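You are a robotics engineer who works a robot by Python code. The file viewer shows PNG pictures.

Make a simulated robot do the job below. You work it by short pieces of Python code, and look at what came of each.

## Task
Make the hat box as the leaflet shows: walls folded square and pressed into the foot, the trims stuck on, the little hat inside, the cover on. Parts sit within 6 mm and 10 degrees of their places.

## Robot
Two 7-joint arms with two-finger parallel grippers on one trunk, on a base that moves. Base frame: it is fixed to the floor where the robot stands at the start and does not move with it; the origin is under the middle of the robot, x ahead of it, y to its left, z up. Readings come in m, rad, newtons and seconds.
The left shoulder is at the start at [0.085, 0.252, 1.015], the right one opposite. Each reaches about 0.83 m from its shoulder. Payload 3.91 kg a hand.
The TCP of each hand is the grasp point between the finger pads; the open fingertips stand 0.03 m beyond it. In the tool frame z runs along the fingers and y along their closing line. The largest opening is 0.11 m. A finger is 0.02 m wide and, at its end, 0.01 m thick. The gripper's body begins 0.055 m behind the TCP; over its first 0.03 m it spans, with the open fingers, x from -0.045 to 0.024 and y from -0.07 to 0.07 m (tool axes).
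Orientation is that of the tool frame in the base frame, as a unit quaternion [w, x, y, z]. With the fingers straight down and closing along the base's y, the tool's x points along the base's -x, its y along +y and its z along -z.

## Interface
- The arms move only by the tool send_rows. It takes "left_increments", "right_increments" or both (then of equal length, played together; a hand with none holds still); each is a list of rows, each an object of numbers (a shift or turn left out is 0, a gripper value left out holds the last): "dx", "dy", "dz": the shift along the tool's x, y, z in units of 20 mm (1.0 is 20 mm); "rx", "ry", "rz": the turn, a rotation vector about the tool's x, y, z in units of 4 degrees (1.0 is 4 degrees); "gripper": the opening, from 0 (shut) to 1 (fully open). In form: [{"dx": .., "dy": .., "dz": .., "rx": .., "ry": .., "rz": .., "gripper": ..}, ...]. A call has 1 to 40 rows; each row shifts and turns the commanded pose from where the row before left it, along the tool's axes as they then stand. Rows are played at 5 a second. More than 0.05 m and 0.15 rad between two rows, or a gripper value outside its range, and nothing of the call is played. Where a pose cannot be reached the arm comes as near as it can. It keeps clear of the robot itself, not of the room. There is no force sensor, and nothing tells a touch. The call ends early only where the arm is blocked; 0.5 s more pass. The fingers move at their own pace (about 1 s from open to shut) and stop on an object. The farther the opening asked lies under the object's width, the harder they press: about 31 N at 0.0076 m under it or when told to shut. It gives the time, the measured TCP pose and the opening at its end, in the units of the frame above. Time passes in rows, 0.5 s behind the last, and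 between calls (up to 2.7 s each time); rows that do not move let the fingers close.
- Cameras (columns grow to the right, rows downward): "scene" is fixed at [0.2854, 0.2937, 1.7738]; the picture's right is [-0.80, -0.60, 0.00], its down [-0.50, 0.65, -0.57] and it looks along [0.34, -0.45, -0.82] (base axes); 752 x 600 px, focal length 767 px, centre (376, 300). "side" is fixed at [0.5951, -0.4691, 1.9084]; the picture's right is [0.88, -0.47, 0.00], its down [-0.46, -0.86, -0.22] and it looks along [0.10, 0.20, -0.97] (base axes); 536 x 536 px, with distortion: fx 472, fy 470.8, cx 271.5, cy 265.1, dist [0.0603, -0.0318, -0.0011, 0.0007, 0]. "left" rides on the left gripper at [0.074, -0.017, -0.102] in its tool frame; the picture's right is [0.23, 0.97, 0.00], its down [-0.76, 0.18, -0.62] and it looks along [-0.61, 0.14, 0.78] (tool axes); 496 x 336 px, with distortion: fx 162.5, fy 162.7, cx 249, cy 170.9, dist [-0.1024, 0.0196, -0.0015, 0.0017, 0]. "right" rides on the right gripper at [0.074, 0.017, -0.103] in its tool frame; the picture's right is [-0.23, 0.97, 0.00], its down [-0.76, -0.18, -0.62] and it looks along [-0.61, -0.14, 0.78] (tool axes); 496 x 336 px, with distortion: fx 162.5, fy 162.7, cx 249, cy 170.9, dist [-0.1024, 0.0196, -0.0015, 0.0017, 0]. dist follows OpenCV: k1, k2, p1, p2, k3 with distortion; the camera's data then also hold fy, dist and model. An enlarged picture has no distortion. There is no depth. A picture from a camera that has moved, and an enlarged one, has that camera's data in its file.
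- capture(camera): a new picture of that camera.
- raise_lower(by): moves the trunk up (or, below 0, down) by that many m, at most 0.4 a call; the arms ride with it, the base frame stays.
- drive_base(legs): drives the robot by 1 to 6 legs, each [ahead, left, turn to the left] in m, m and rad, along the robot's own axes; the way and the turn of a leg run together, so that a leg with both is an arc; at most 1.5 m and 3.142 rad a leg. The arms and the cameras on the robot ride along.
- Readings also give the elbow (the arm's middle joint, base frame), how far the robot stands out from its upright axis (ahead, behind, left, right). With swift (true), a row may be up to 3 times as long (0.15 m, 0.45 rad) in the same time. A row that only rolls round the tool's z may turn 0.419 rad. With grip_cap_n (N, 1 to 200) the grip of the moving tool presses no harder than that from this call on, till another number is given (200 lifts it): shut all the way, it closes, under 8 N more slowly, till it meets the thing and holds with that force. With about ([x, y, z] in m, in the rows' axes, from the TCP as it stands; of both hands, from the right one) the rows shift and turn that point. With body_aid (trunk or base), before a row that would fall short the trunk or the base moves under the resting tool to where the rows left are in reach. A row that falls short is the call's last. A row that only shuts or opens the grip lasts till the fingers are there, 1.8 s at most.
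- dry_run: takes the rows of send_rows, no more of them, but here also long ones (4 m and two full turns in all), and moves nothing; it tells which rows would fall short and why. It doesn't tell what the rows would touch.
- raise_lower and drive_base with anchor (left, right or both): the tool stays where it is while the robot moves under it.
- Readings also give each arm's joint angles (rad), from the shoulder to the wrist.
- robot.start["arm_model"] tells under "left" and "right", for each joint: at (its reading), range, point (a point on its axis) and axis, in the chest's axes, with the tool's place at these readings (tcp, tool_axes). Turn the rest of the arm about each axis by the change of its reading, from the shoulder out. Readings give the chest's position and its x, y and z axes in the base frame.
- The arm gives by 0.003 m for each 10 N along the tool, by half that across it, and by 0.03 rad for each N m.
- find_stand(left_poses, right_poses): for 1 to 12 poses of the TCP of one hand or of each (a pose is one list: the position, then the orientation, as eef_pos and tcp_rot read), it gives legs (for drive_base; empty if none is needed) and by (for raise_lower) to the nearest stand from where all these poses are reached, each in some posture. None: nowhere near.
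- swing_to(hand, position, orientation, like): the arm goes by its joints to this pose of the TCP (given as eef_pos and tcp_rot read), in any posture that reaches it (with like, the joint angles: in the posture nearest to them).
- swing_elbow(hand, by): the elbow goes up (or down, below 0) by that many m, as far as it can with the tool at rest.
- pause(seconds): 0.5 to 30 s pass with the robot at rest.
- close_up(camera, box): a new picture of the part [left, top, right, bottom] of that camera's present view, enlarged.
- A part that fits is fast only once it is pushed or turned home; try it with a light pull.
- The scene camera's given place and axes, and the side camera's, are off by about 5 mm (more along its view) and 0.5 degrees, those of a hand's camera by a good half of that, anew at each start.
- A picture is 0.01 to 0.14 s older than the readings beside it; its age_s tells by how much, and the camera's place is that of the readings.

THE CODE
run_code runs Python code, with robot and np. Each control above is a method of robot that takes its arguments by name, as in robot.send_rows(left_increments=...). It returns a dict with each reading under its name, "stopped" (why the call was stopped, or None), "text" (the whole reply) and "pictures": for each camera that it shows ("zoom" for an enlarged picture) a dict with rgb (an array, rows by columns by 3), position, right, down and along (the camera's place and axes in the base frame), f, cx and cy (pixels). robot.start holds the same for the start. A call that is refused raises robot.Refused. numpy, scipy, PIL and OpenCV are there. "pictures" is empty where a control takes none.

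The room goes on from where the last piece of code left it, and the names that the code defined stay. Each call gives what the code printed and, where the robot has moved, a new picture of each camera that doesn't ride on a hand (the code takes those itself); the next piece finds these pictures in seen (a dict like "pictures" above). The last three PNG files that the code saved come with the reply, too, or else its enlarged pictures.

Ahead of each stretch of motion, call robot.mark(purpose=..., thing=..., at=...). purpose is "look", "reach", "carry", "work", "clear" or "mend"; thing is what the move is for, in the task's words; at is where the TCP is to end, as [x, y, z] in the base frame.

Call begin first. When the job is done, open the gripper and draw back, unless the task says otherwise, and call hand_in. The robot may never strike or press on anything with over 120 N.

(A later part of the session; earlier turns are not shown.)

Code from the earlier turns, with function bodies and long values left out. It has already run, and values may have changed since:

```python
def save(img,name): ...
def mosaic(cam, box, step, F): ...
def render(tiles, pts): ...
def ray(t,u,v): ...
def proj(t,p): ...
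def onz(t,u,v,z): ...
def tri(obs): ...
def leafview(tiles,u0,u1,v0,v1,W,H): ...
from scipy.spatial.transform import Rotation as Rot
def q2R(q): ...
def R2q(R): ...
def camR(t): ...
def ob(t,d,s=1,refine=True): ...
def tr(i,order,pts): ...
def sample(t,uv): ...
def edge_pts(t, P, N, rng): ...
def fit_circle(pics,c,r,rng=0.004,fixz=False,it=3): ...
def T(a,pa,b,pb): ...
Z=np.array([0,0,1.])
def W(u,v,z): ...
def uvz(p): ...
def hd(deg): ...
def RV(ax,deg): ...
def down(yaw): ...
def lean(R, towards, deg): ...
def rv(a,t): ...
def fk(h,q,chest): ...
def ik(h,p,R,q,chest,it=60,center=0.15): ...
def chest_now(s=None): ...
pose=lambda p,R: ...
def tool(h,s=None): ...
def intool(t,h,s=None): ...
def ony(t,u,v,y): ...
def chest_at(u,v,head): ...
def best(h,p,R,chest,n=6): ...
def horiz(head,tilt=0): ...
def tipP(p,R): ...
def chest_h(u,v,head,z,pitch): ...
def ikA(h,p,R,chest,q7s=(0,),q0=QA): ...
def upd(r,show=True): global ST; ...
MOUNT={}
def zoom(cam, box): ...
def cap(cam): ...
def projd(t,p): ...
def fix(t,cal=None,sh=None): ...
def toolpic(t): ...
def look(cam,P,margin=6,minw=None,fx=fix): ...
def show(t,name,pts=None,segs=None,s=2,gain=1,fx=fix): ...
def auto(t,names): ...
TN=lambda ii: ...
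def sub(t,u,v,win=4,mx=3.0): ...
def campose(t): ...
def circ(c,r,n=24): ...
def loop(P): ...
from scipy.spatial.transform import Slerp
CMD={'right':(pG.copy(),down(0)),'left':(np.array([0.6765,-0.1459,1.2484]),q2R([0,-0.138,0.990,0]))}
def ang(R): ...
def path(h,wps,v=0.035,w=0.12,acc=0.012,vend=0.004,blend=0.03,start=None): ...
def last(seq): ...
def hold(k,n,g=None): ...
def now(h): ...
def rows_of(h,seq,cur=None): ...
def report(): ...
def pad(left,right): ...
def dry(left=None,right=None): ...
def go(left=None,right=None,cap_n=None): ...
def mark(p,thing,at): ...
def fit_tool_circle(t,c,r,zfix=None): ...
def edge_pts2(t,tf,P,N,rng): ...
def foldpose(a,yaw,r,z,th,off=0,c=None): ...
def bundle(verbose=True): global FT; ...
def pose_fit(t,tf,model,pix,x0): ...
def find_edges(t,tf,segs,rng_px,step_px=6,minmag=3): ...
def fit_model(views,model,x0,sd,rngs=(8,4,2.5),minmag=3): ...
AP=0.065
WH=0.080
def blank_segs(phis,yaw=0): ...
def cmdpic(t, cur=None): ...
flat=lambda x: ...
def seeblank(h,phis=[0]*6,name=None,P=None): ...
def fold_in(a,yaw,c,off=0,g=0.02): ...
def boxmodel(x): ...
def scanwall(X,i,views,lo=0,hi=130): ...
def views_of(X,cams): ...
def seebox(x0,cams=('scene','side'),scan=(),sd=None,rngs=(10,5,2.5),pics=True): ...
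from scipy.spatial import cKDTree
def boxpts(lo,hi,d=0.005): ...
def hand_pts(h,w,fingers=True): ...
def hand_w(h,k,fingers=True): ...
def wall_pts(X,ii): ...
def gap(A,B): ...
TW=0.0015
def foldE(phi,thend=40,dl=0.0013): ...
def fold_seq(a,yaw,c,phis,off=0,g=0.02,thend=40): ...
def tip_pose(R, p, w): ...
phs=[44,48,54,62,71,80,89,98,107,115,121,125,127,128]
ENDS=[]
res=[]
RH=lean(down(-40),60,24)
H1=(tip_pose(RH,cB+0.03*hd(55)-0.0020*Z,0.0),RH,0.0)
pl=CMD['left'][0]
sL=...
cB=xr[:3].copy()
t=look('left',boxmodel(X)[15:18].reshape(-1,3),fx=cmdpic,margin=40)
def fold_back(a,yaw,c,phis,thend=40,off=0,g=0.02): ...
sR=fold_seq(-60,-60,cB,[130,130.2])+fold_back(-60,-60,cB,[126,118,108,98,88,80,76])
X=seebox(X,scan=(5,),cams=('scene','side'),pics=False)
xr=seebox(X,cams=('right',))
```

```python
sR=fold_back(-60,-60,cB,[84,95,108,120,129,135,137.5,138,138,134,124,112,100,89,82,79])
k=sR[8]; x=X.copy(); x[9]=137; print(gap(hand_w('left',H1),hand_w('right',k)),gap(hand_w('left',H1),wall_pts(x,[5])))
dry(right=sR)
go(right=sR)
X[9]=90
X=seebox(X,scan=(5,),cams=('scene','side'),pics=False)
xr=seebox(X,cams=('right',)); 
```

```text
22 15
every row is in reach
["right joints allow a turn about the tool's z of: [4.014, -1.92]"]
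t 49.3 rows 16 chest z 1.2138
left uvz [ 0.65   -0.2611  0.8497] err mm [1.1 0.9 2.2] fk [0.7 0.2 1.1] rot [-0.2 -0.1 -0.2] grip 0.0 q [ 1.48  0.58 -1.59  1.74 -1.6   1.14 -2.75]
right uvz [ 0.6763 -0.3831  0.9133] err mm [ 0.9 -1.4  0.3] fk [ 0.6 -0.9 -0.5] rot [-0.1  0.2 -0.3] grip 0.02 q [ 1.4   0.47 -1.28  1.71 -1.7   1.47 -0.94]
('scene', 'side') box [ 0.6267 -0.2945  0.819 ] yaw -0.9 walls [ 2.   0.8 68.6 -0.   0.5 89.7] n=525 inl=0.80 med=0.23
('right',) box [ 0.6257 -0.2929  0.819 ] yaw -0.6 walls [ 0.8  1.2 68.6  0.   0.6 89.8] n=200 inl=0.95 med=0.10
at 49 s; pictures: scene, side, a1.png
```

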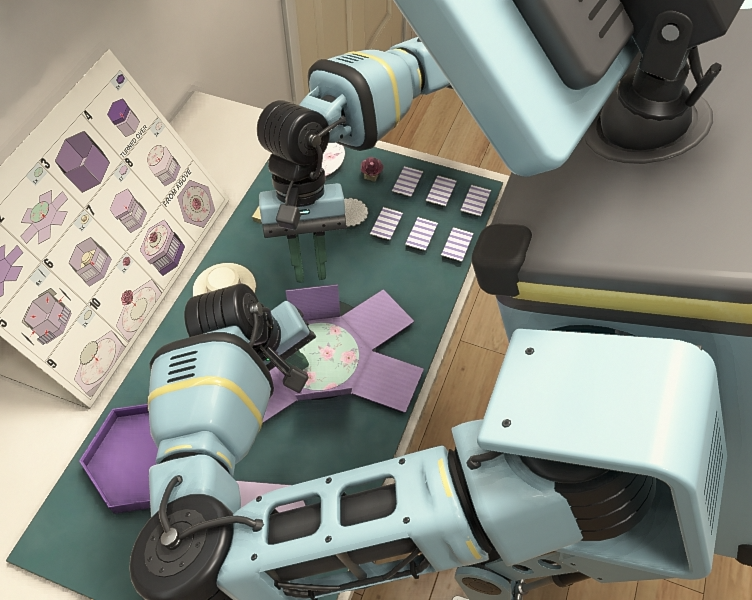

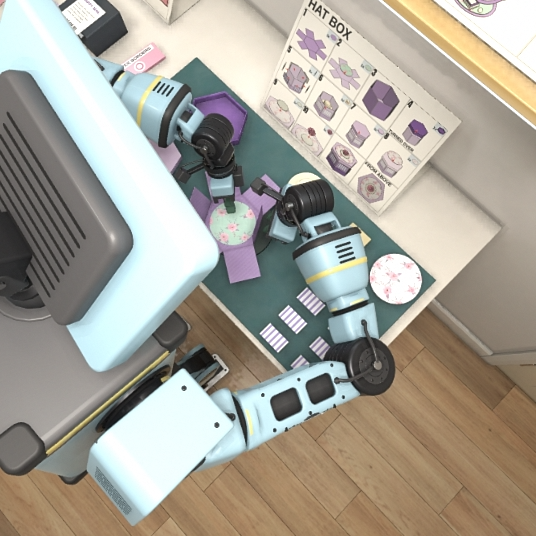

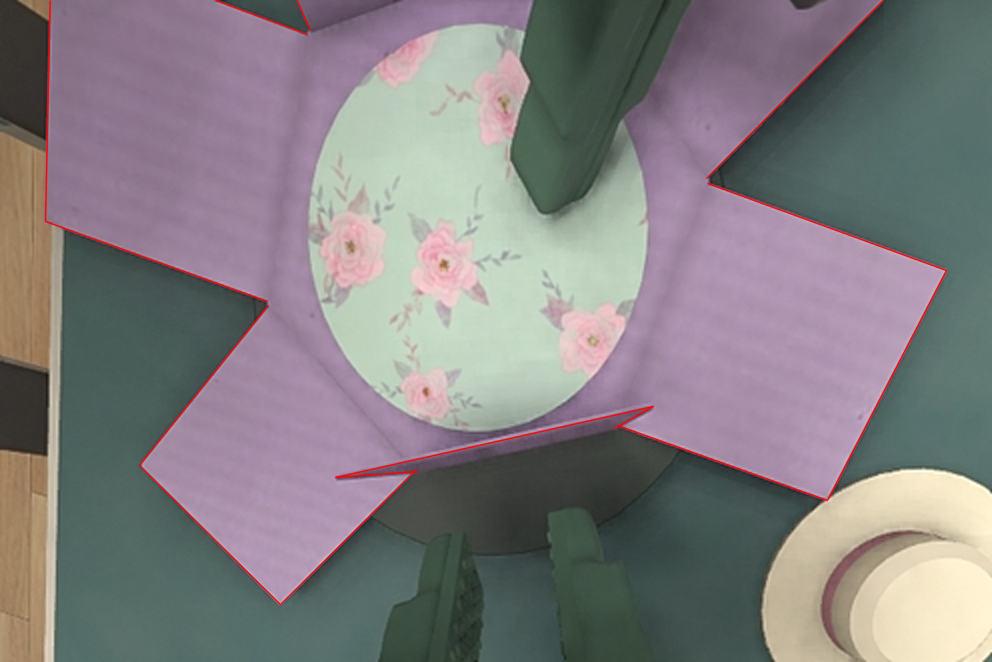

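```python
cB=xr[:3].copy(); cB[2]=0.8198; yawB=-0.7
def around(h,c,a0,a1,yaw1,r_mid=0.15,z_mid=0.87,thend=8,off=0,r1=0.152,z1=0.822):
    p0,R0_=CMD[h]; p1,R1=foldpose(a1,yaw1,r1,z1,thend,off,c); sl=Slerp([0,1],Rot.from_matrix([R0_,R1])); wps=[]
    for f in (0.25,0.55,0.85):
        a=a0+(a1-a0)*(f-0.1)/0.8; rr=np.interp(f,[.25,.85],[r_mid-0.01,r1+0.014]); zz=np.interp(f,[.25,.85],[z_mid+0.035,0.875])
        wps.append((c*[1,1,0]+rr*hd(a)+zz*Z,sl(min(1,f*1.12)).as_matrix(),0.02))
    return path(h,wps+[(p1,R1,0.02)],v=0.035,vend=0.002,blend=0.02)
sR=around('right',cB,-60,-180+yawB,0+yawB)
print(len(sR),[gap(hand_w('right',k),wall_pts(X,range(6))) for k in sR])
H1=(H1[0]-0.0015*Z,H1[1],0.0)
f180=fold_in(180,0,cB)+fold_seq(180,0,cB,[1,3,6,10,16,24,33,43,54,65,76,87,98,109,120,129,135,137.5,138])
dry(left=[H1],right=sR+f180)
```

```text
14 [18, 22, 28, 37, 30, 38, 42, 39, 36, 31, 29, 21, 12, 9]
every row is in reach
at 49 s; pictures: scene, side
```

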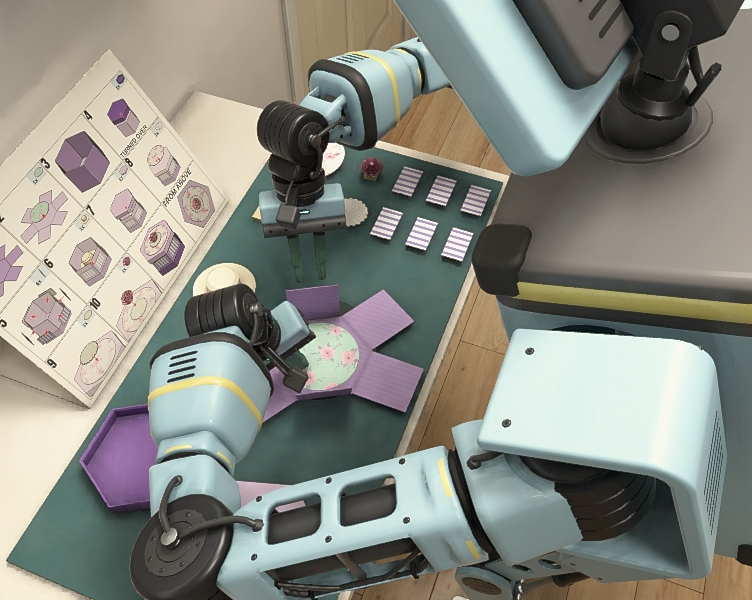

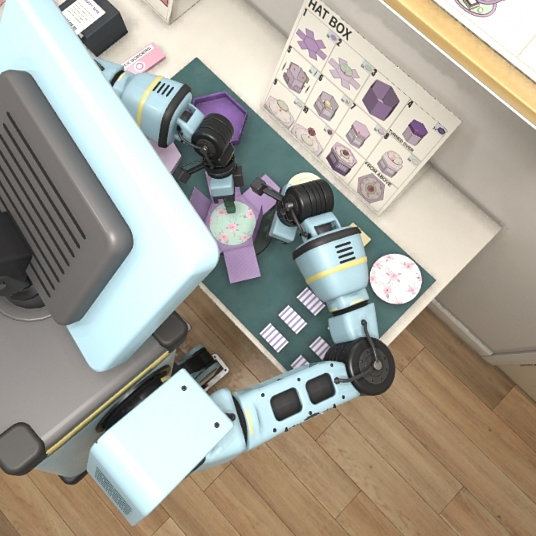

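```python
mark('reach','walls',sR[-1][0])
go(left=[H1],right=sR)
X=seebox(X,cams=('scene','side'),pics=False)
xr=seebox(X,cams=('right',),sd=[.003,.003,.003,1]+[.5]*6)
k=fold_seq(180,0,cB,[138])[0]; x=X.copy(); x[7]=137; print(gap(hand_w('left',H1),hand_w('right',k)),gap(hand_w('left',H1),wall_pts(x,[3])))
```

```text
["left joints allow a turn about the tool's z of: [0.175, -5.76]", "right joints allow a turn about the tool's z of: [4.363, -2.269]"]
t 52.5 rows 14 chest z 1.2138
left uvz [ 0.65   -0.2611  0.8482] err mm [0.9 0.6 3.2] fk [ 1.  -0.   2.7] rot [-0.3 -0.2 -0.2] grip 0.0 q [ 1.48  0.58 -1.59  1.74 -1.6   1.14 -2.75]
right uvz [ 0.4596 -0.2909  0.8503] err mm [ 0.4 -0.9  1.6] fk [ 0.6 -0.8 -0.4] rot [ 0.2 -0.1  0.1] grip 0.02 q [ 1.35  0.04 -1.79  2.11 -2.28  1.72 -1.05]
('scene', 'side') box [ 0.6267 -0.2949  0.8182] yaw -0.8 walls [ 2.2  1.9 68.8  0.3  0.9 90.1] n=479 inl=0.83 med=0.33
('right',) box [ 0.6241 -0.2929  0.8199] yaw -0.4 walls [ 2.2  1.9 68.7  0.4 -0.2 90.1] n=79 inl=0.78 med=0.23
24 15
at 52 s; pictures: scene, side, a1.png
```

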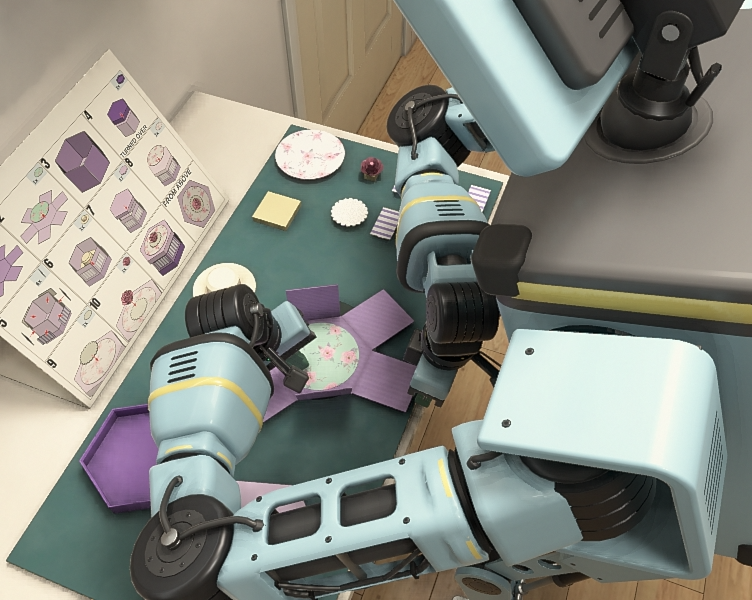

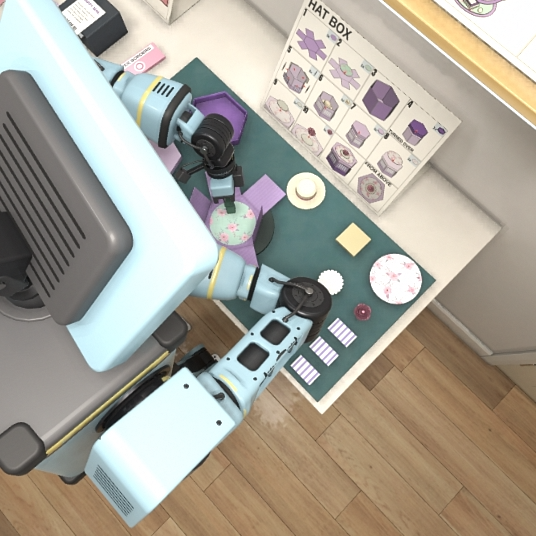

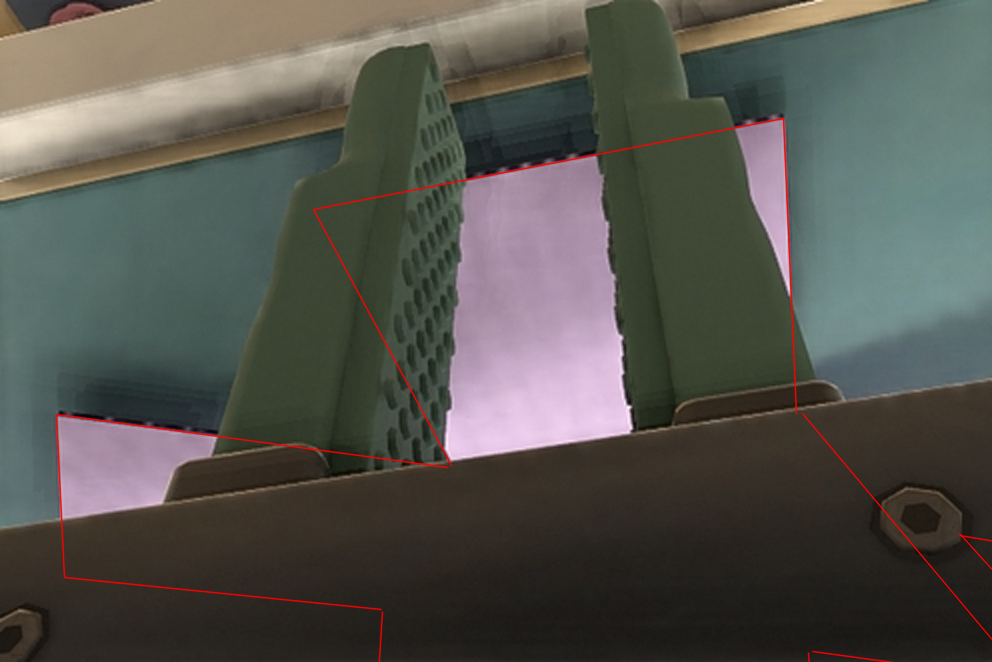

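```python
cB=W(0.6249,-0.2932,0.8199); yawB=-0.6
PH=[1,3,6,10,16,24,33,43,54,65,76,87,98,109,119,128,134,137,138]
sR=fold_in(180+yawB,yawB,cB)+fold_seq(180+yawB,yawB,cB,PH)
mark('work','walls, folded up',sR[-1][0])
go(right=sR)
X[7]=135
X=seebox(X,scan=(3,),cams=('scene','side'),pics=True)
xl=seebox(X,cams=('left',),pics=False)
t=look('left',boxmodel(X)[9:12].reshape(-1,3),fx=cmdpic,margin=20); show(t,'a3.png',segs=list(boxmodel(xl)[9:12]),fx=cmdpic)
```

```text
["right joints allow a turn about the tool's z of: [4.189, -1.222]"]
t 57.5 rows 24 chest z 1.214
left uvz [ 0.65   -0.2611  0.8482] err mm [2.3 0.9 3.2] fk [2.5 0.7 2.6] rot [-0.2 -0.6 -0. ] grip 0.0 q [ 1.48  0.58 -1.59  1.74 -1.6   1.14 -2.75]
right uvz [ 0.584  -0.2928  0.8844] err mm [-7.8  0.3  7.4] fk [-7.8  0.2  6.8] rot [ 0.  -0.7  0.1] grip 0.02 q [ 1.76 -0.08 -2.07  2.07 -2.47  1.69 -0.83]
('scene', 'side') box [ 0.6289 -0.2947  0.8193] yaw -0.3 walls [  1.1   0.5  67.3 125.3   0.2  90.6] n=457 inl=0.75 med=0.22
('left',) box [ 0.626  -0.2939  0.817 ] yaw -0.3 walls [  6.2   0.5  67.9 125.2   0.1  90. ] n=184 inl=0.85 med=0.25
at 58 s; pictures: scene, side, a1.png, a2.png, a3.png
```

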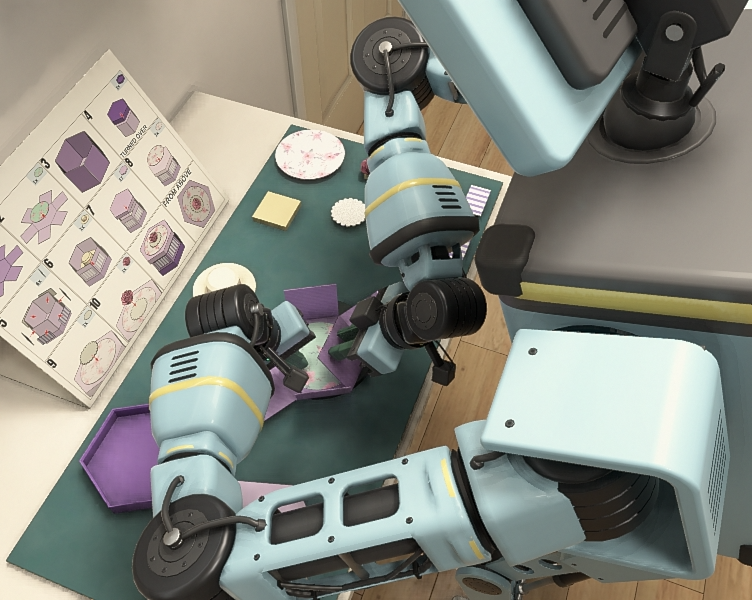

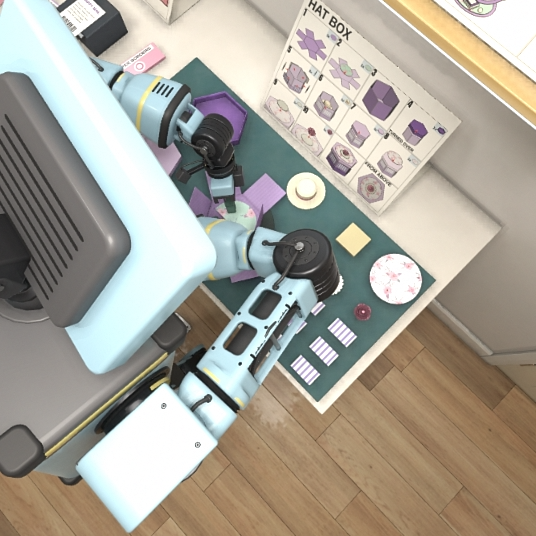

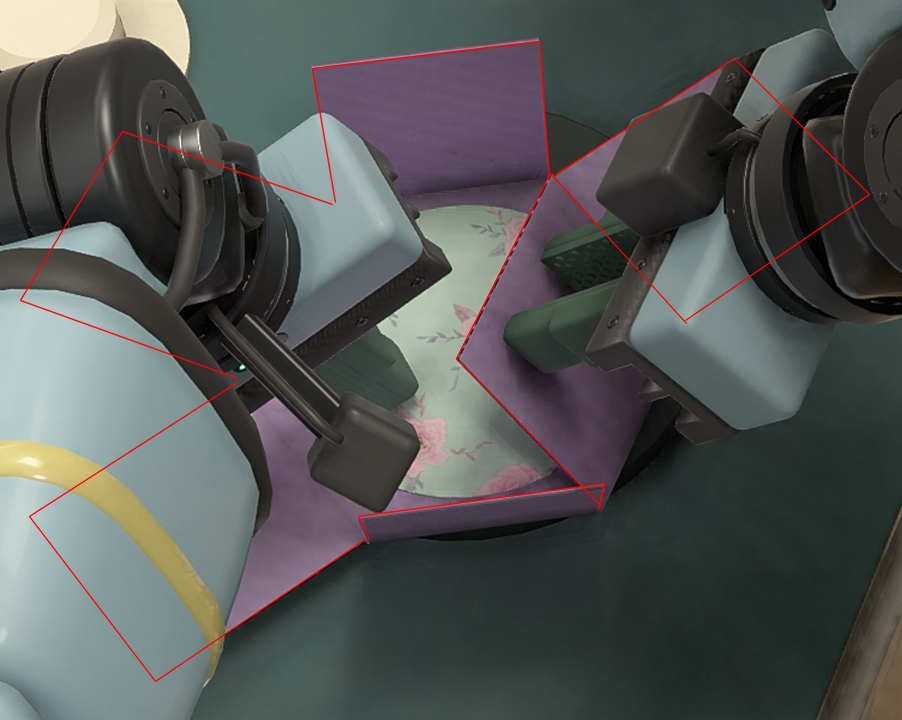

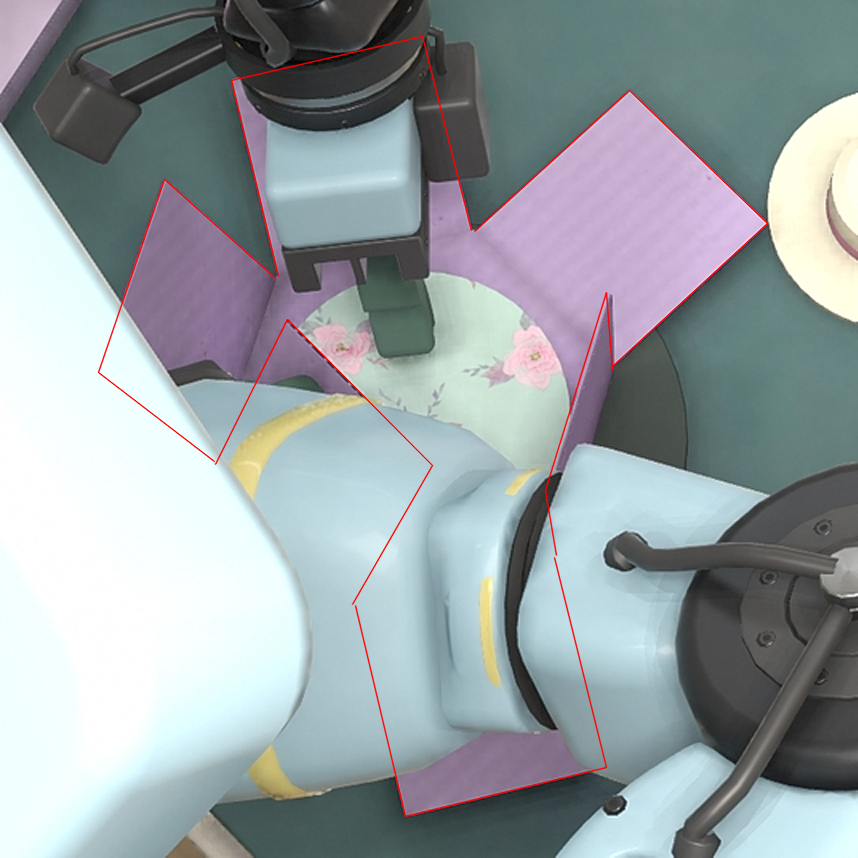

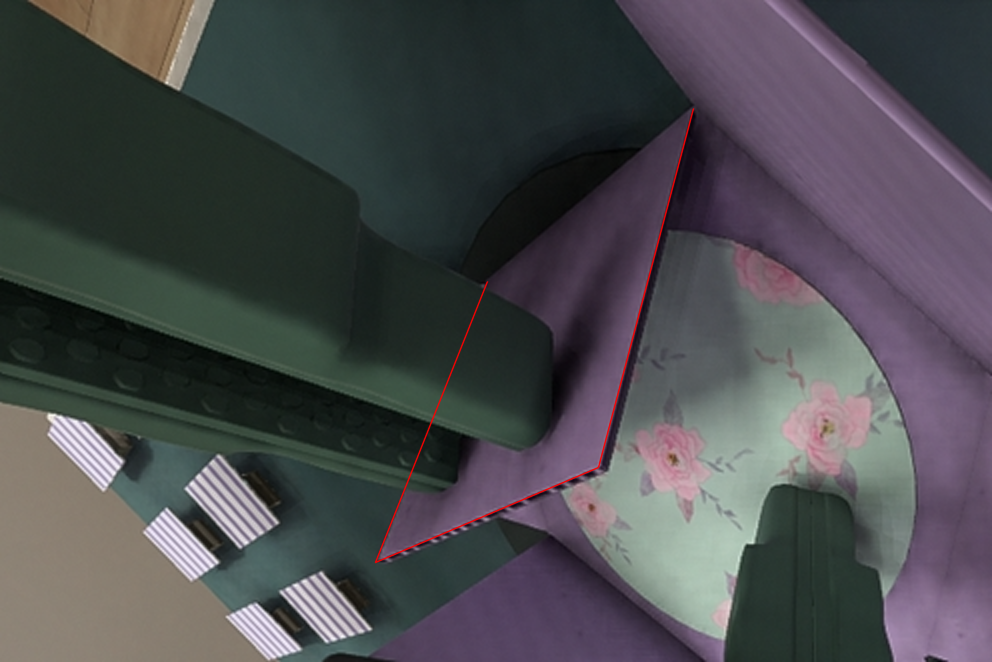

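```python
cB=W(0.6262,-0.2932,0.8199)
sR=fold_back(180+yawB,yawB,cB,[131,127.5,127,127,127,127,127,126,120,110,99,88,81,78])
go(right=sR)
X[7]=90
X=seebox(X,scan=(3,),cams=('scene','side'),pics=True)
xr=seebox(X,cams=('right',),pics=False)
```

```text
["right joints allow a turn about the tool's z of: [4.189, -2.269]"]
t 60.6 rows 14 chest z 1.2145
left uvz [ 0.65   -0.2611  0.8482] err mm [2.5 1.  3. ] fk [2.6 0.5 3.5] rot [-0.2 -0.3 -0.2] grip 0.0 q [ 1.48  0.58 -1.59  1.74 -1.6   1.14 -2.75]
right uvz [ 0.5255 -0.2921  0.9128] err mm [ 0.5 -0.1  0.3] fk [1.8 0.6 0.2] rot [-0.3 -0.2  0. ] grip 0.02 q [ 1.74 -0.01 -1.87  2.14 -2.14  1.62 -0.93]
('scene', 'side') box [ 0.629  -0.2948  0.819 ] yaw -0.2 walls [ 1.5  0.9 66.9 89.8  0.5 90.4] n=457 inl=0.76 med=0.18
('right',) box [ 0.6269 -0.2942  0.819 ] yaw -0.3 walls [-0.   1.1 67.6 89.7  0.2 90.3] n=218 inl=0.88 med=0.14
at 61 s; pictures: scene, side, a1.png, a2.png
```

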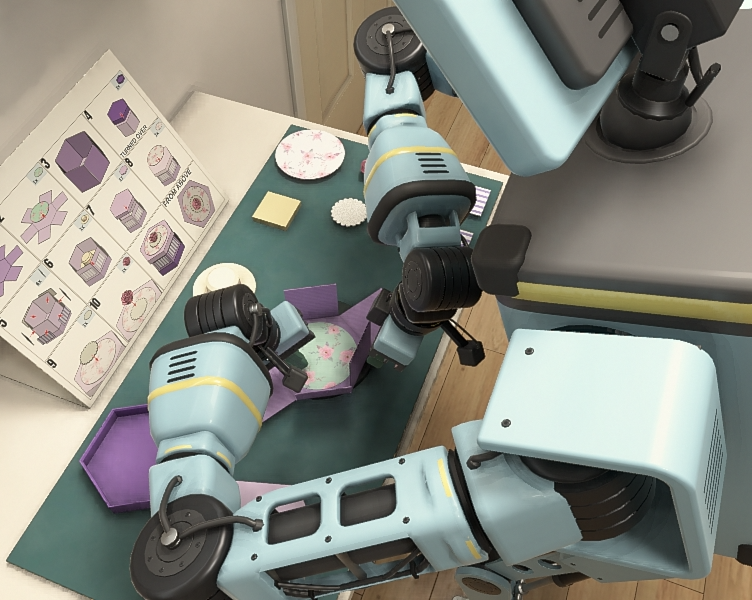

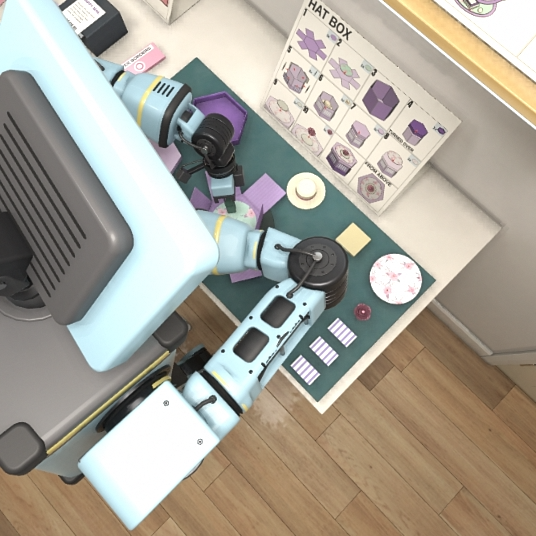

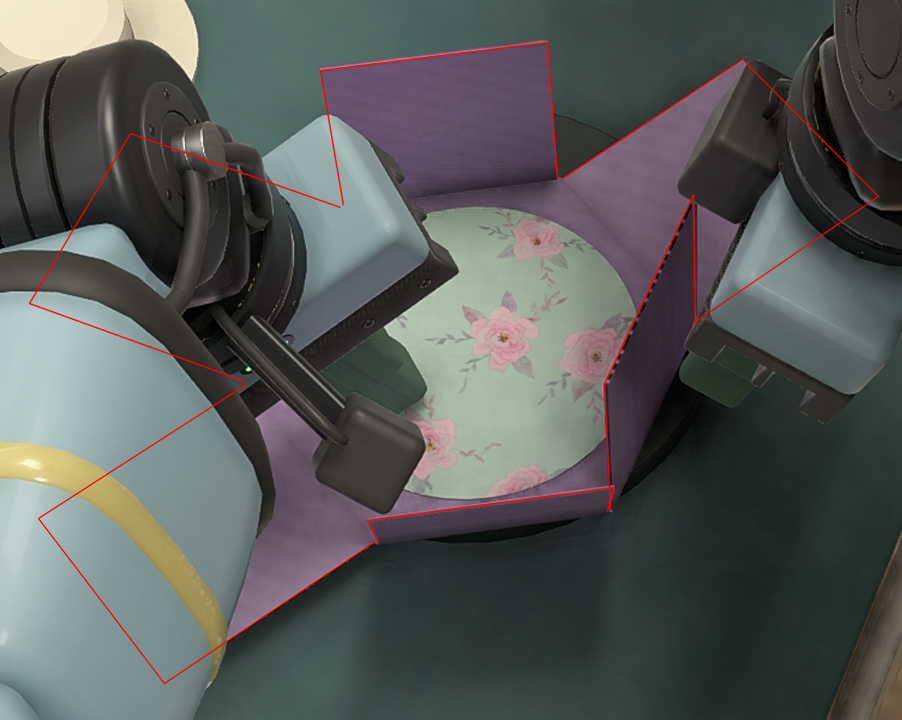

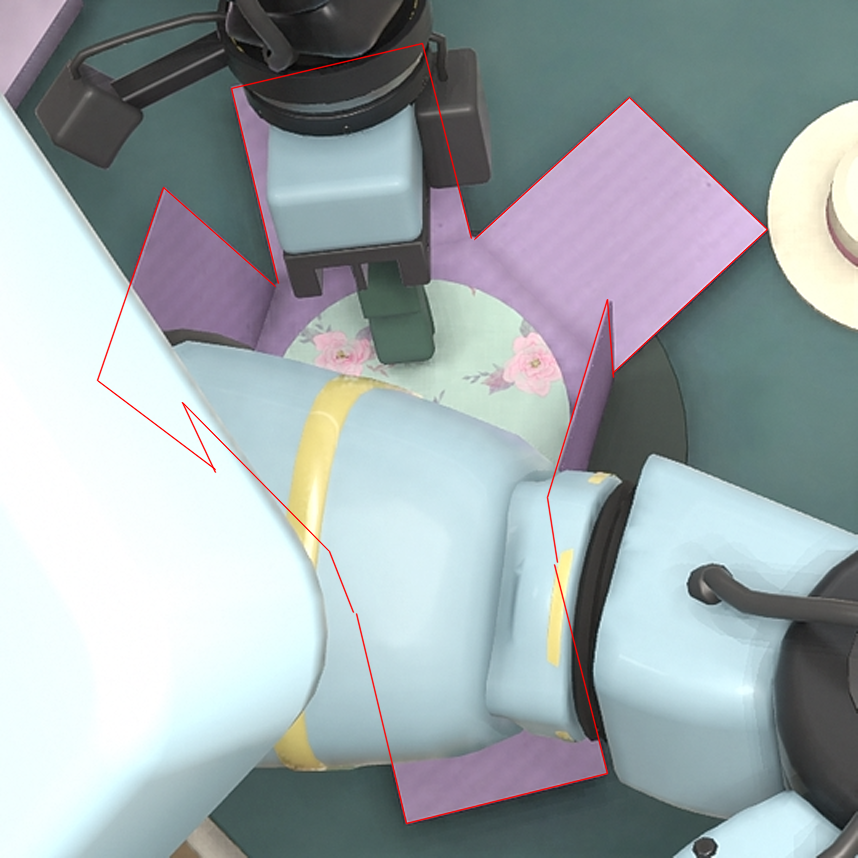

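```python
cB=W(0.6272,-0.2936,0.8198); yawB=-0.3
p1,R1=foldpose(-120+yawB,60+yawB,0.152,0.822,8,0,cB)
sR=path('right',[(cB*[1,1,0]+0.145*hd(-160)+0.90*Z,lean(down(25),-160,14)),(p1+0.022*Z+0.004*hd(-120),R1),(p1,R1)],v=0.035,vend=0.002,blend=0.02)
print(len(sR),[gap(hand_w('right',k),wall_pts(X,range(6))) for k in sR])
dry(right=sR+fold_in(-120,60,cB)+fold_seq(-120,60,cB,PH[:15]+[127]))
mark('reach','walls',p1)
go(right=sR)
X=seebox(X,cams=('scene','side'),pics=False)
xr=seebox(X,cams=('right',),sd=[.003,.003,.003,1]+[.5]*6)
```

```text
13 [20, 23, 29, 37, 48, 53, 44, 36, 32, 28, 24, 14, 7]
every row is in reach
["right joints allow a turn about the tool's z of: [6.109, -1.047]"]
t 63.6 rows 13 chest z 1.2145
left uvz [ 0.65   -0.2611  0.8482] err mm [2.2 0.9 3. ] fk [2.5 0.5 3.5] rot [-0.2 -0.1 -0.2] grip 0.0 q [ 1.48  0.58 -1.59  1.74 -1.6   1.14 -2.75]
right uvz [ 0.5434 -0.437   0.8503] err mm [-1.1  1.5  1.7] fk [1.  0.3 2.5] rot [ 0.1 -0.1  0.2] grip 0.02 q [ 1.92  0.48 -2.24  2.28 -2.14  0.98 -2.22]
('scene', 'side') box [ 0.6287 -0.2948  0.8187] yaw -0.1 walls [ 1.5  1.2 67.1 89.8  1.  90.2] n=511 inl=0.83 med=0.19
('right',) box [ 0.6275 -0.2971  0.8191] yaw -0.1 walls [ 1.5  1.2 67.1 89.8  0.9 90.2] n=50 inl=0.70 med=0.15
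at 64 s; pictures: scene, side, a1.png
```

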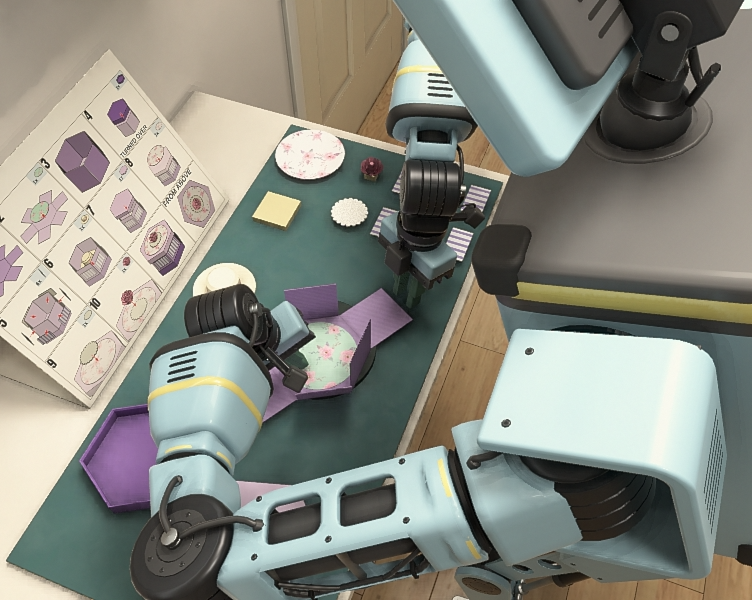

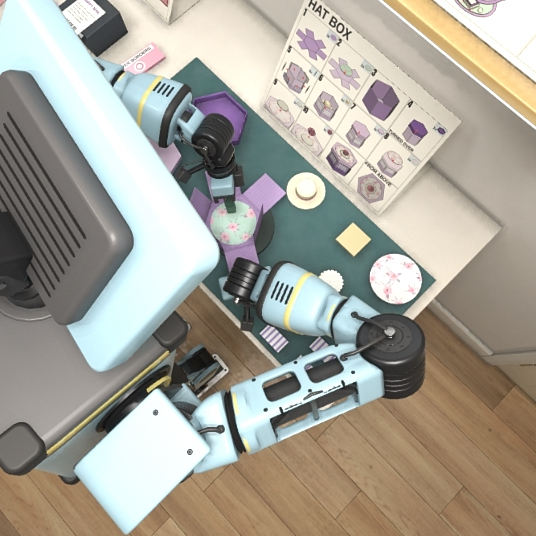

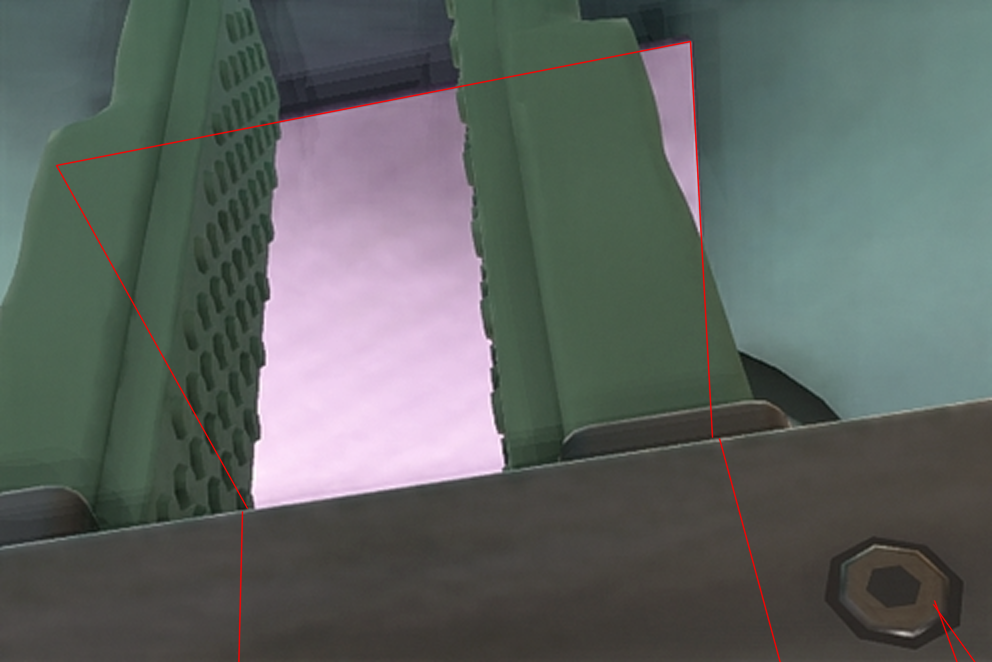

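```python
cB=W(0.6278,-0.2950,0.8188)
PH=[1,3,6,10,16,24,33,43,54,65,76,87,98,108,117,123,126,127.5]
a,yw=-120+yawB,60+yawB
sR=fold_in(a,yw,cB)+fold_seq(a,yw,cB,PH)
mark('work','walls, folded up',sR[-1][0])
go(right=sR+hold(sR[-1],4))
X[8]=125
X=seebox(X,scan=(4,),cams=('scene','side'),pics=True)
```

```text
["right joints allow a turn about the tool's z of: [5.585, -1.396]"]
t 69.1 rows 27 chest z 1.2145
left uvz [ 0.65   -0.2611  0.8482] err mm [2.  0.8 3. ] fk [2.3 0.4 3.6] rot [-0.2 -0.1 -0.2] grip 0.0 q [ 1.48  0.58 -1.59  1.74 -1.6   1.14 -2.75]
right uvz [ 0.6023 -0.3386  0.8919] err mm [-0.9 -1.2  1.6] fk [ 0.1 -0.6  1. ] rot [ 0.1 -0.1  0.3] grip 0.02 q [ 1.74  0.53 -2.03  2.22 -2.67  0.81 -2.04]
('scene', 'side') box [ 0.6287 -0.2947  0.8183] yaw -0.1 walls [  1.6   1.8  67.2  90.  125.3  90. ] n=470 inl=0.76 med=0.19
at 69 s; pictures: scene, side, a1.png, a2.png
```

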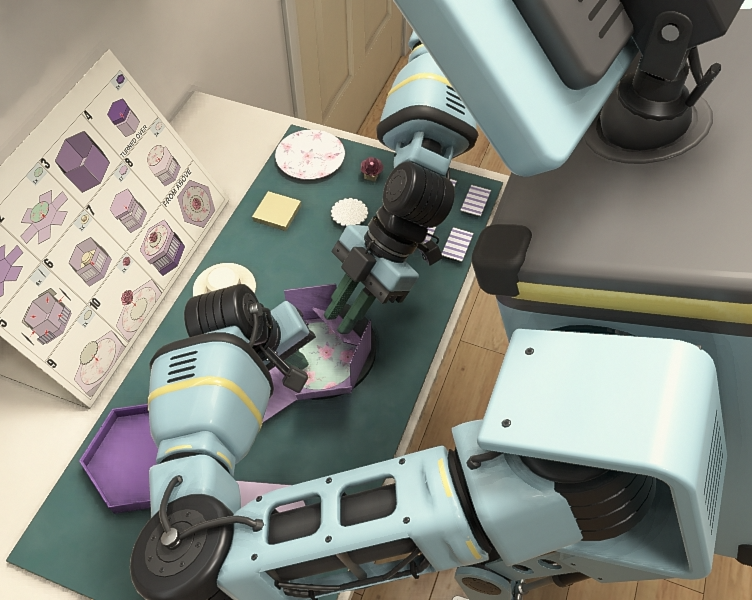

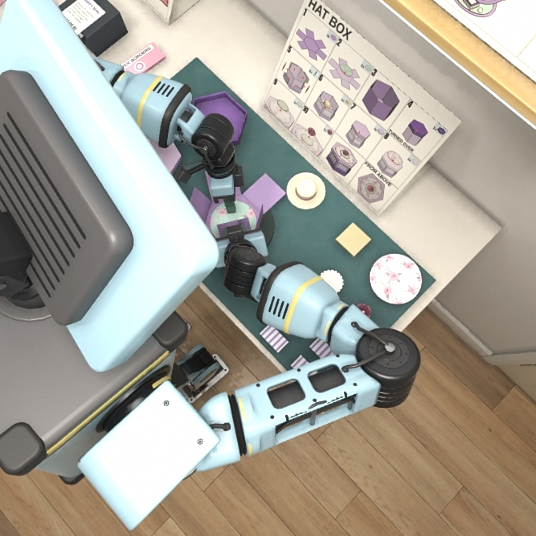

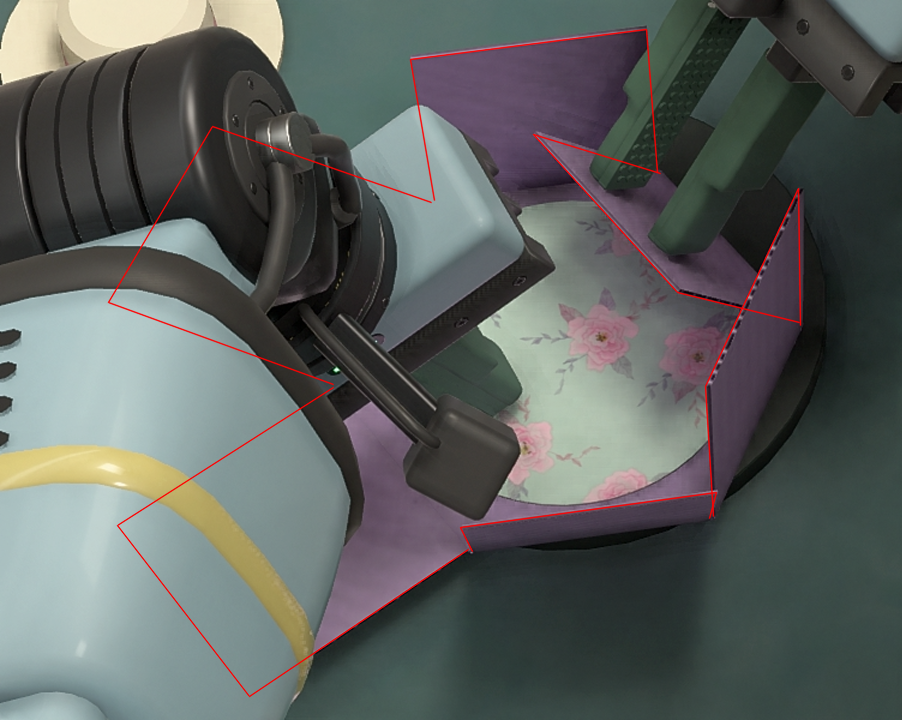

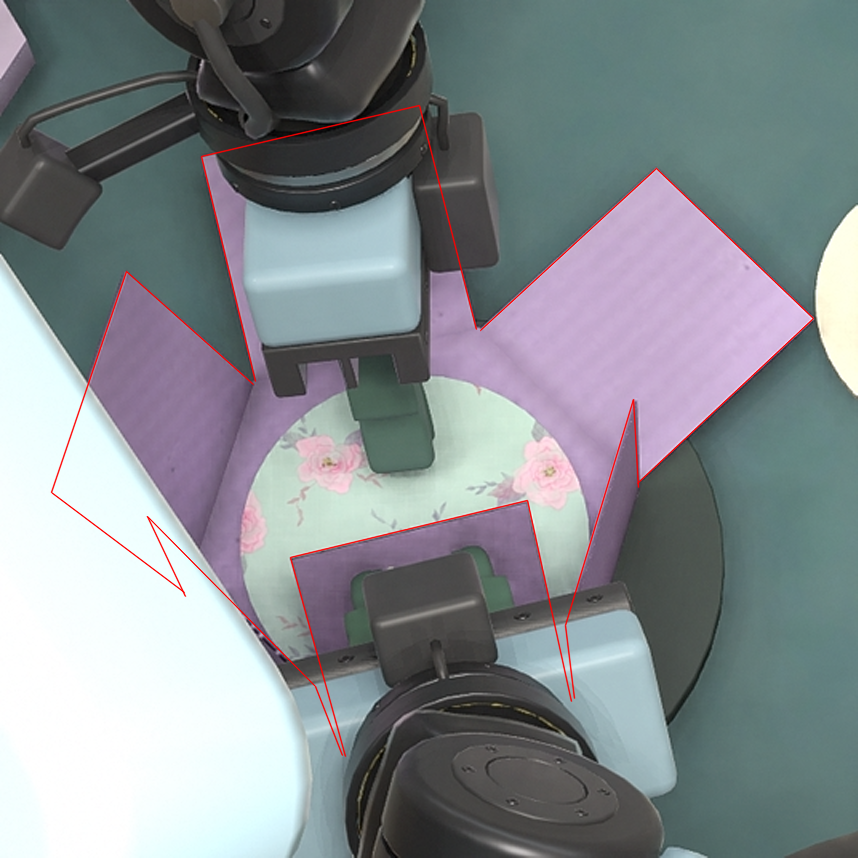

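```python
sR=hold(now('right'),5)+fold_back(a,yw,cB,[125,118,108,98,88,82,80])
go(right=sR)
X[8]=88
X=seebox(X,scan=(4,),cams=('scene','side'),pics=True)
```

```text
["right joints allow a turn about the tool's z of: [6.283, -1.571]"]
t 72.0 rows 12 chest z 1.2144
left uvz [ 0.65   -0.2611  0.8482] err mm [1.9 0.8 3. ] fk [1.4 0.2 2.3] rot [-0.2 -0.1 -0.2] grip 0.0 q [ 1.48  0.58 -1.59  1.74 -1.6   1.14 -2.75]
right uvz [ 0.578  -0.3802  0.912 ] err mm [-0.3 -0.   1.5] fk [-0.6  0.3  0.4] rot [ 0.4 -0.2  0.1] grip 0.02 q [ 1.99  0.47 -2.11  2.29 -2.17  0.91 -2.17]
('scene', 'side') box [ 0.6285 -0.2947  0.8186] yaw -0.2 walls [ 1.7  1.1 67.2 89.7 88.5 90.1] n=478 inl=0.72 med=0.22
at 72 s; pictures: scene, side, a1.png, a2.png
```

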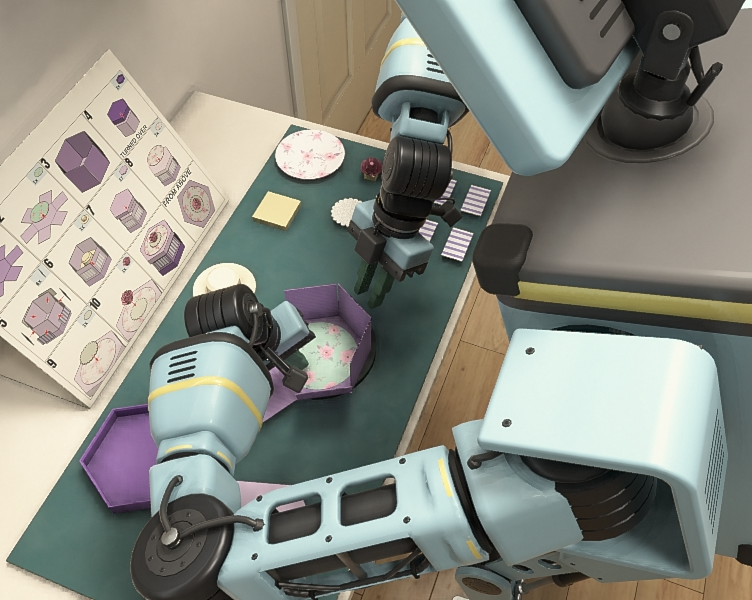

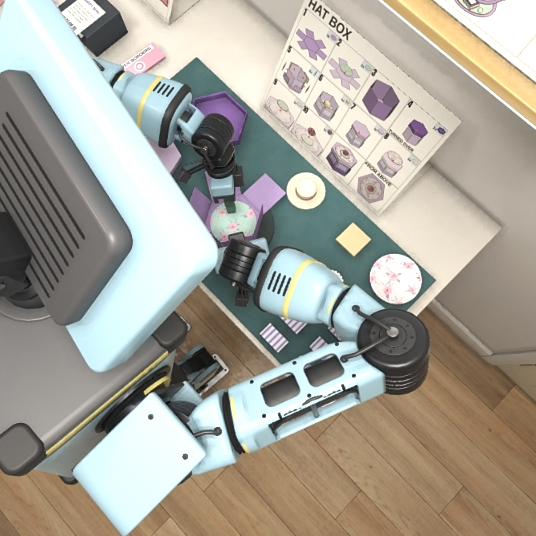

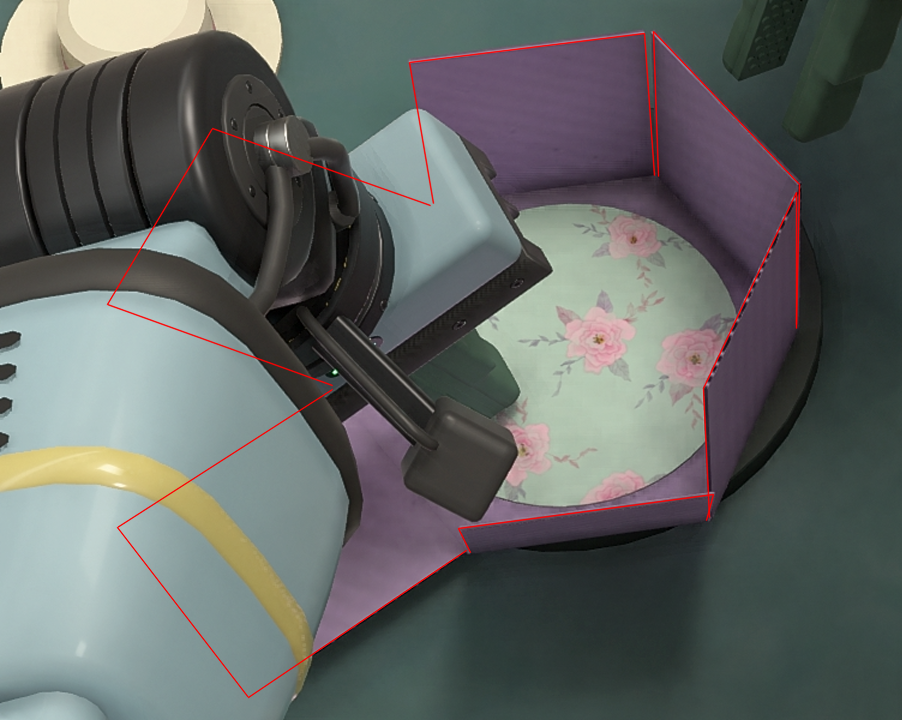

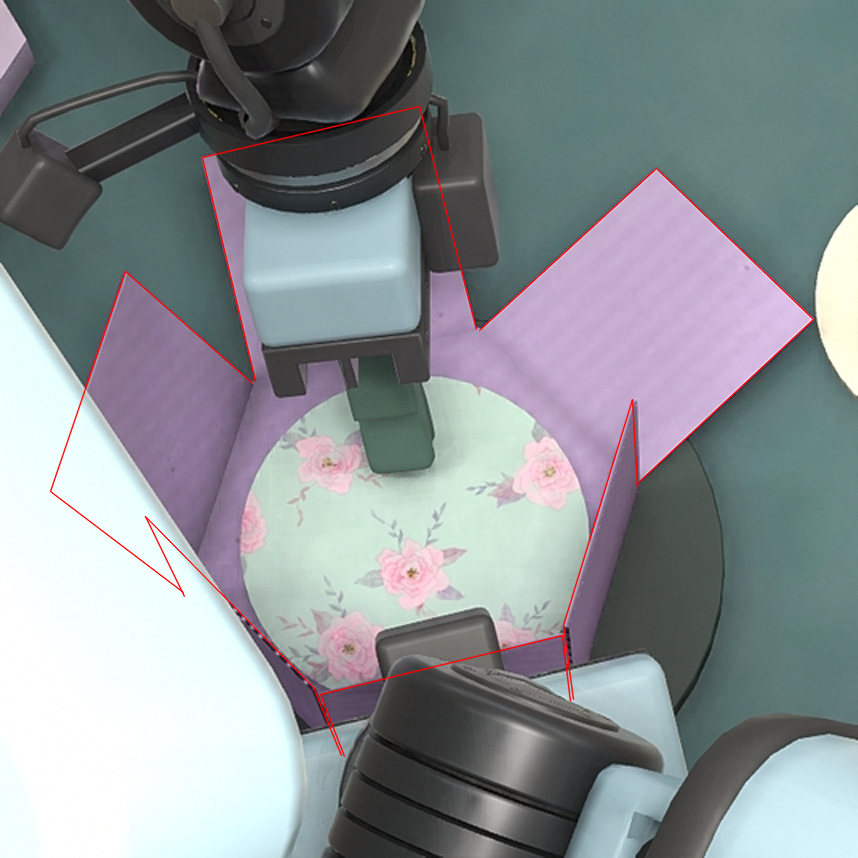

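```python
def hand_pts(h,w,fingers=True):
    P=[]
    for sg in (1,-1):
        F=[boxpts([-.016,w/2,-.055],[.016,w/2+.022,-.037])]
        if fingers: F+=[boxpts([-.01,w/2,.012],[.01,w/2+.01,.03]),boxpts([-.011,w/2,-.037],[.011,w/2+.017,.012])]
        P+=[f*[1,sg,1] for f in F]
    P.append(boxpts([-.024,-.062,-.115],[.024,.062,-.055],.006)); P.append(boxpts([-.045,-.022,-.12],[-.024,.022,-.055],.006))
    y=MOUNT[h][0][1]; P.append(boxpts([.063,y-.016,-.132],[.10,y+.018,-.095],.007)); P.append(boxpts([.03,y-.012,-.15],[.08,y+.012,-.125],.007))
    a=np.linspace(0,2*np.pi,30,endpoint=False)
    for z,r in ((-.125,.042),(-.14,.045),(-.155,.05),(-.17,.058),(-.19,.06),(-.21,.058),(-.23,.045)): P.append(np.stack([r*np.cos(a),r*np.sin(a),z+0*a],1))
    return np.vstack(P)
cB=W(0.6276,-0.2936,0.8198)
ENDS=[]
for a,yaw in ((120,-60),(0,0),(60,60)):
    k=fold_seq(a,yaw,cB,[128],thend=44)[0]; x=X.copy(); x[4+(a//60)%6]=126
    ENDS.append(cKDTree(np.vstack([hand_w('left',k),wall_pts(x,[(a//60)%6])])))
    print(a,[ (lambda o:(round(float(o[0]),2),o[1].round(2)))(ikA('left',kk[0],kk[1],chest_now(),(-1.8,))) for kk in (fold_seq(a,yaw,cB,[0])[0],k)])
ENDS.append(cKDTree(wall_pts(X,[3,4,5])))
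for yaw in (30,45,60):
    for rr in (0.03,0.037):
        k=(tip_pose(down(yaw),cB+rr*hd(-120)+0.0005*Z,0),down(yaw),0.); HP=hand_w('right',k)
        print(yaw,rr,[round(e.query(HP)[0].min()*1000) for e in ENDS],ikA('right',k[0],k[1],chest_now(),(-1.8,))[1].round(2))
```

```text
120 [(0.2, array([ 1.53,  0.88, -1.87,  2.31, -2.21,  1.21, -2.63])), (0.2, array([ 1.24,  0.9 , -1.54,  2.31, -2.57,  0.79, -2.59]))]
0 [(0.5, array([ 1.54,  0.09, -1.52,  0.96, -1.76,  1.47, -2.27])), (0.35, array([ 1.76,  0.05, -2.01,  0.96, -0.83,  1.65, -2.35]))]
60 [(0.64, array([ 1.41,  0.68, -1.44,  1.68, -1.84,  1.37, -1.11])), (0.77, array([ 1.28,  0.66, -1.27,  1.67, -1.32,  1.24, -1.28]))]
30 0.03 [3, 8, 19, 7] [ 1.48  0.21 -1.64  1.76 -1.99  1.5  -2.09]
30 0.037 [5, 10, 22, 6] [ 1.48  0.23 -1.64  1.79 -2.    1.5  -2.08]
45 0.03 [2, 8, 19, 7] [ 1.48  0.21 -1.64  1.76 -1.99  1.5  -2.35]
45 0.037 [3, 10, 23, 7] [ 1.48  0.23 -1.64  1.79 -2.    1.5  -2.35]
60 0.03 [6, 7, 19, 7] [ 1.59  0.2  -1.76  1.76 -1.91  1.39 -2.57]
60 0.037 [9, 10, 24, 7] [ 1.58  0.22 -1.75  1.79 -1.92  1.4  -2.57]
at 72 s; pictures: none, as the robot has not moved
```

```python
for yaw,rr,pdir in ((60,0.037,-120),(60,0.04,-120),(52,0.04,-120),(68,0.04,-120)):
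    k=(tip_pose(down(yaw),cB+rr*hd(pdir)+0.0005*Z,0),down(yaw),0.); HP=hand_w('right',k); tr_=cKDTree(HP)
    print(yaw,rr,'walls',gap(HP,wall_pts(X,[3,4,5])))
    for a,yw,sg in ((120,-60,-1),(0,0,1)):
        x=X.copy(); x[4+(a//60)%6]=126; o=[]
        for off,g,te in ((0,.02,44),(0.012,0.0,44),(0.012,0.0,52),(0.018,0.0,52)):
            kk=fold_seq(a,yw,cB,[128],thend=te,off=sg*off,g=g)[0]; o.append((gap(HP,hand_w('left',kk)),gap(hand_w('left',kk),wall_pts(X,[3,4,5]))))
        print('  ',a,'wall',gap(HP,wall_pts(x,[(a//60)%6])),o)
```

```text
60 0.037 walls 7
   120 wall 9 [(13, 11), (20, 33), (22, 33), (23, 39)]
   0 wall 11 [(10, 12), (11, 34), (22, 34), (23, 38)]
60 0.04 walls 7
   120 wall 10 [(16, 11), (21, 33), (23, 33), (24, 39)]
   0 wall 12 [(11, 12), (12, 34), (23, 34), (24, 38)]
52 0.04 walls 7
   120 wall 11 [(9, 11), (24, 33), (26, 33), (26, 39)]
   0 wall 12 [(11, 12), (13, 34), (22, 34), (25, 38)]
68 0.04 walls 7
   120 wall 10 [(18, 11), (20, 33), (22, 33), (25, 39)]
   0 wall 13 [(9, 12), (13, 34), (26, 34), (26, 38)]
at 72 s; pictures: none, as the robot has not moved
```

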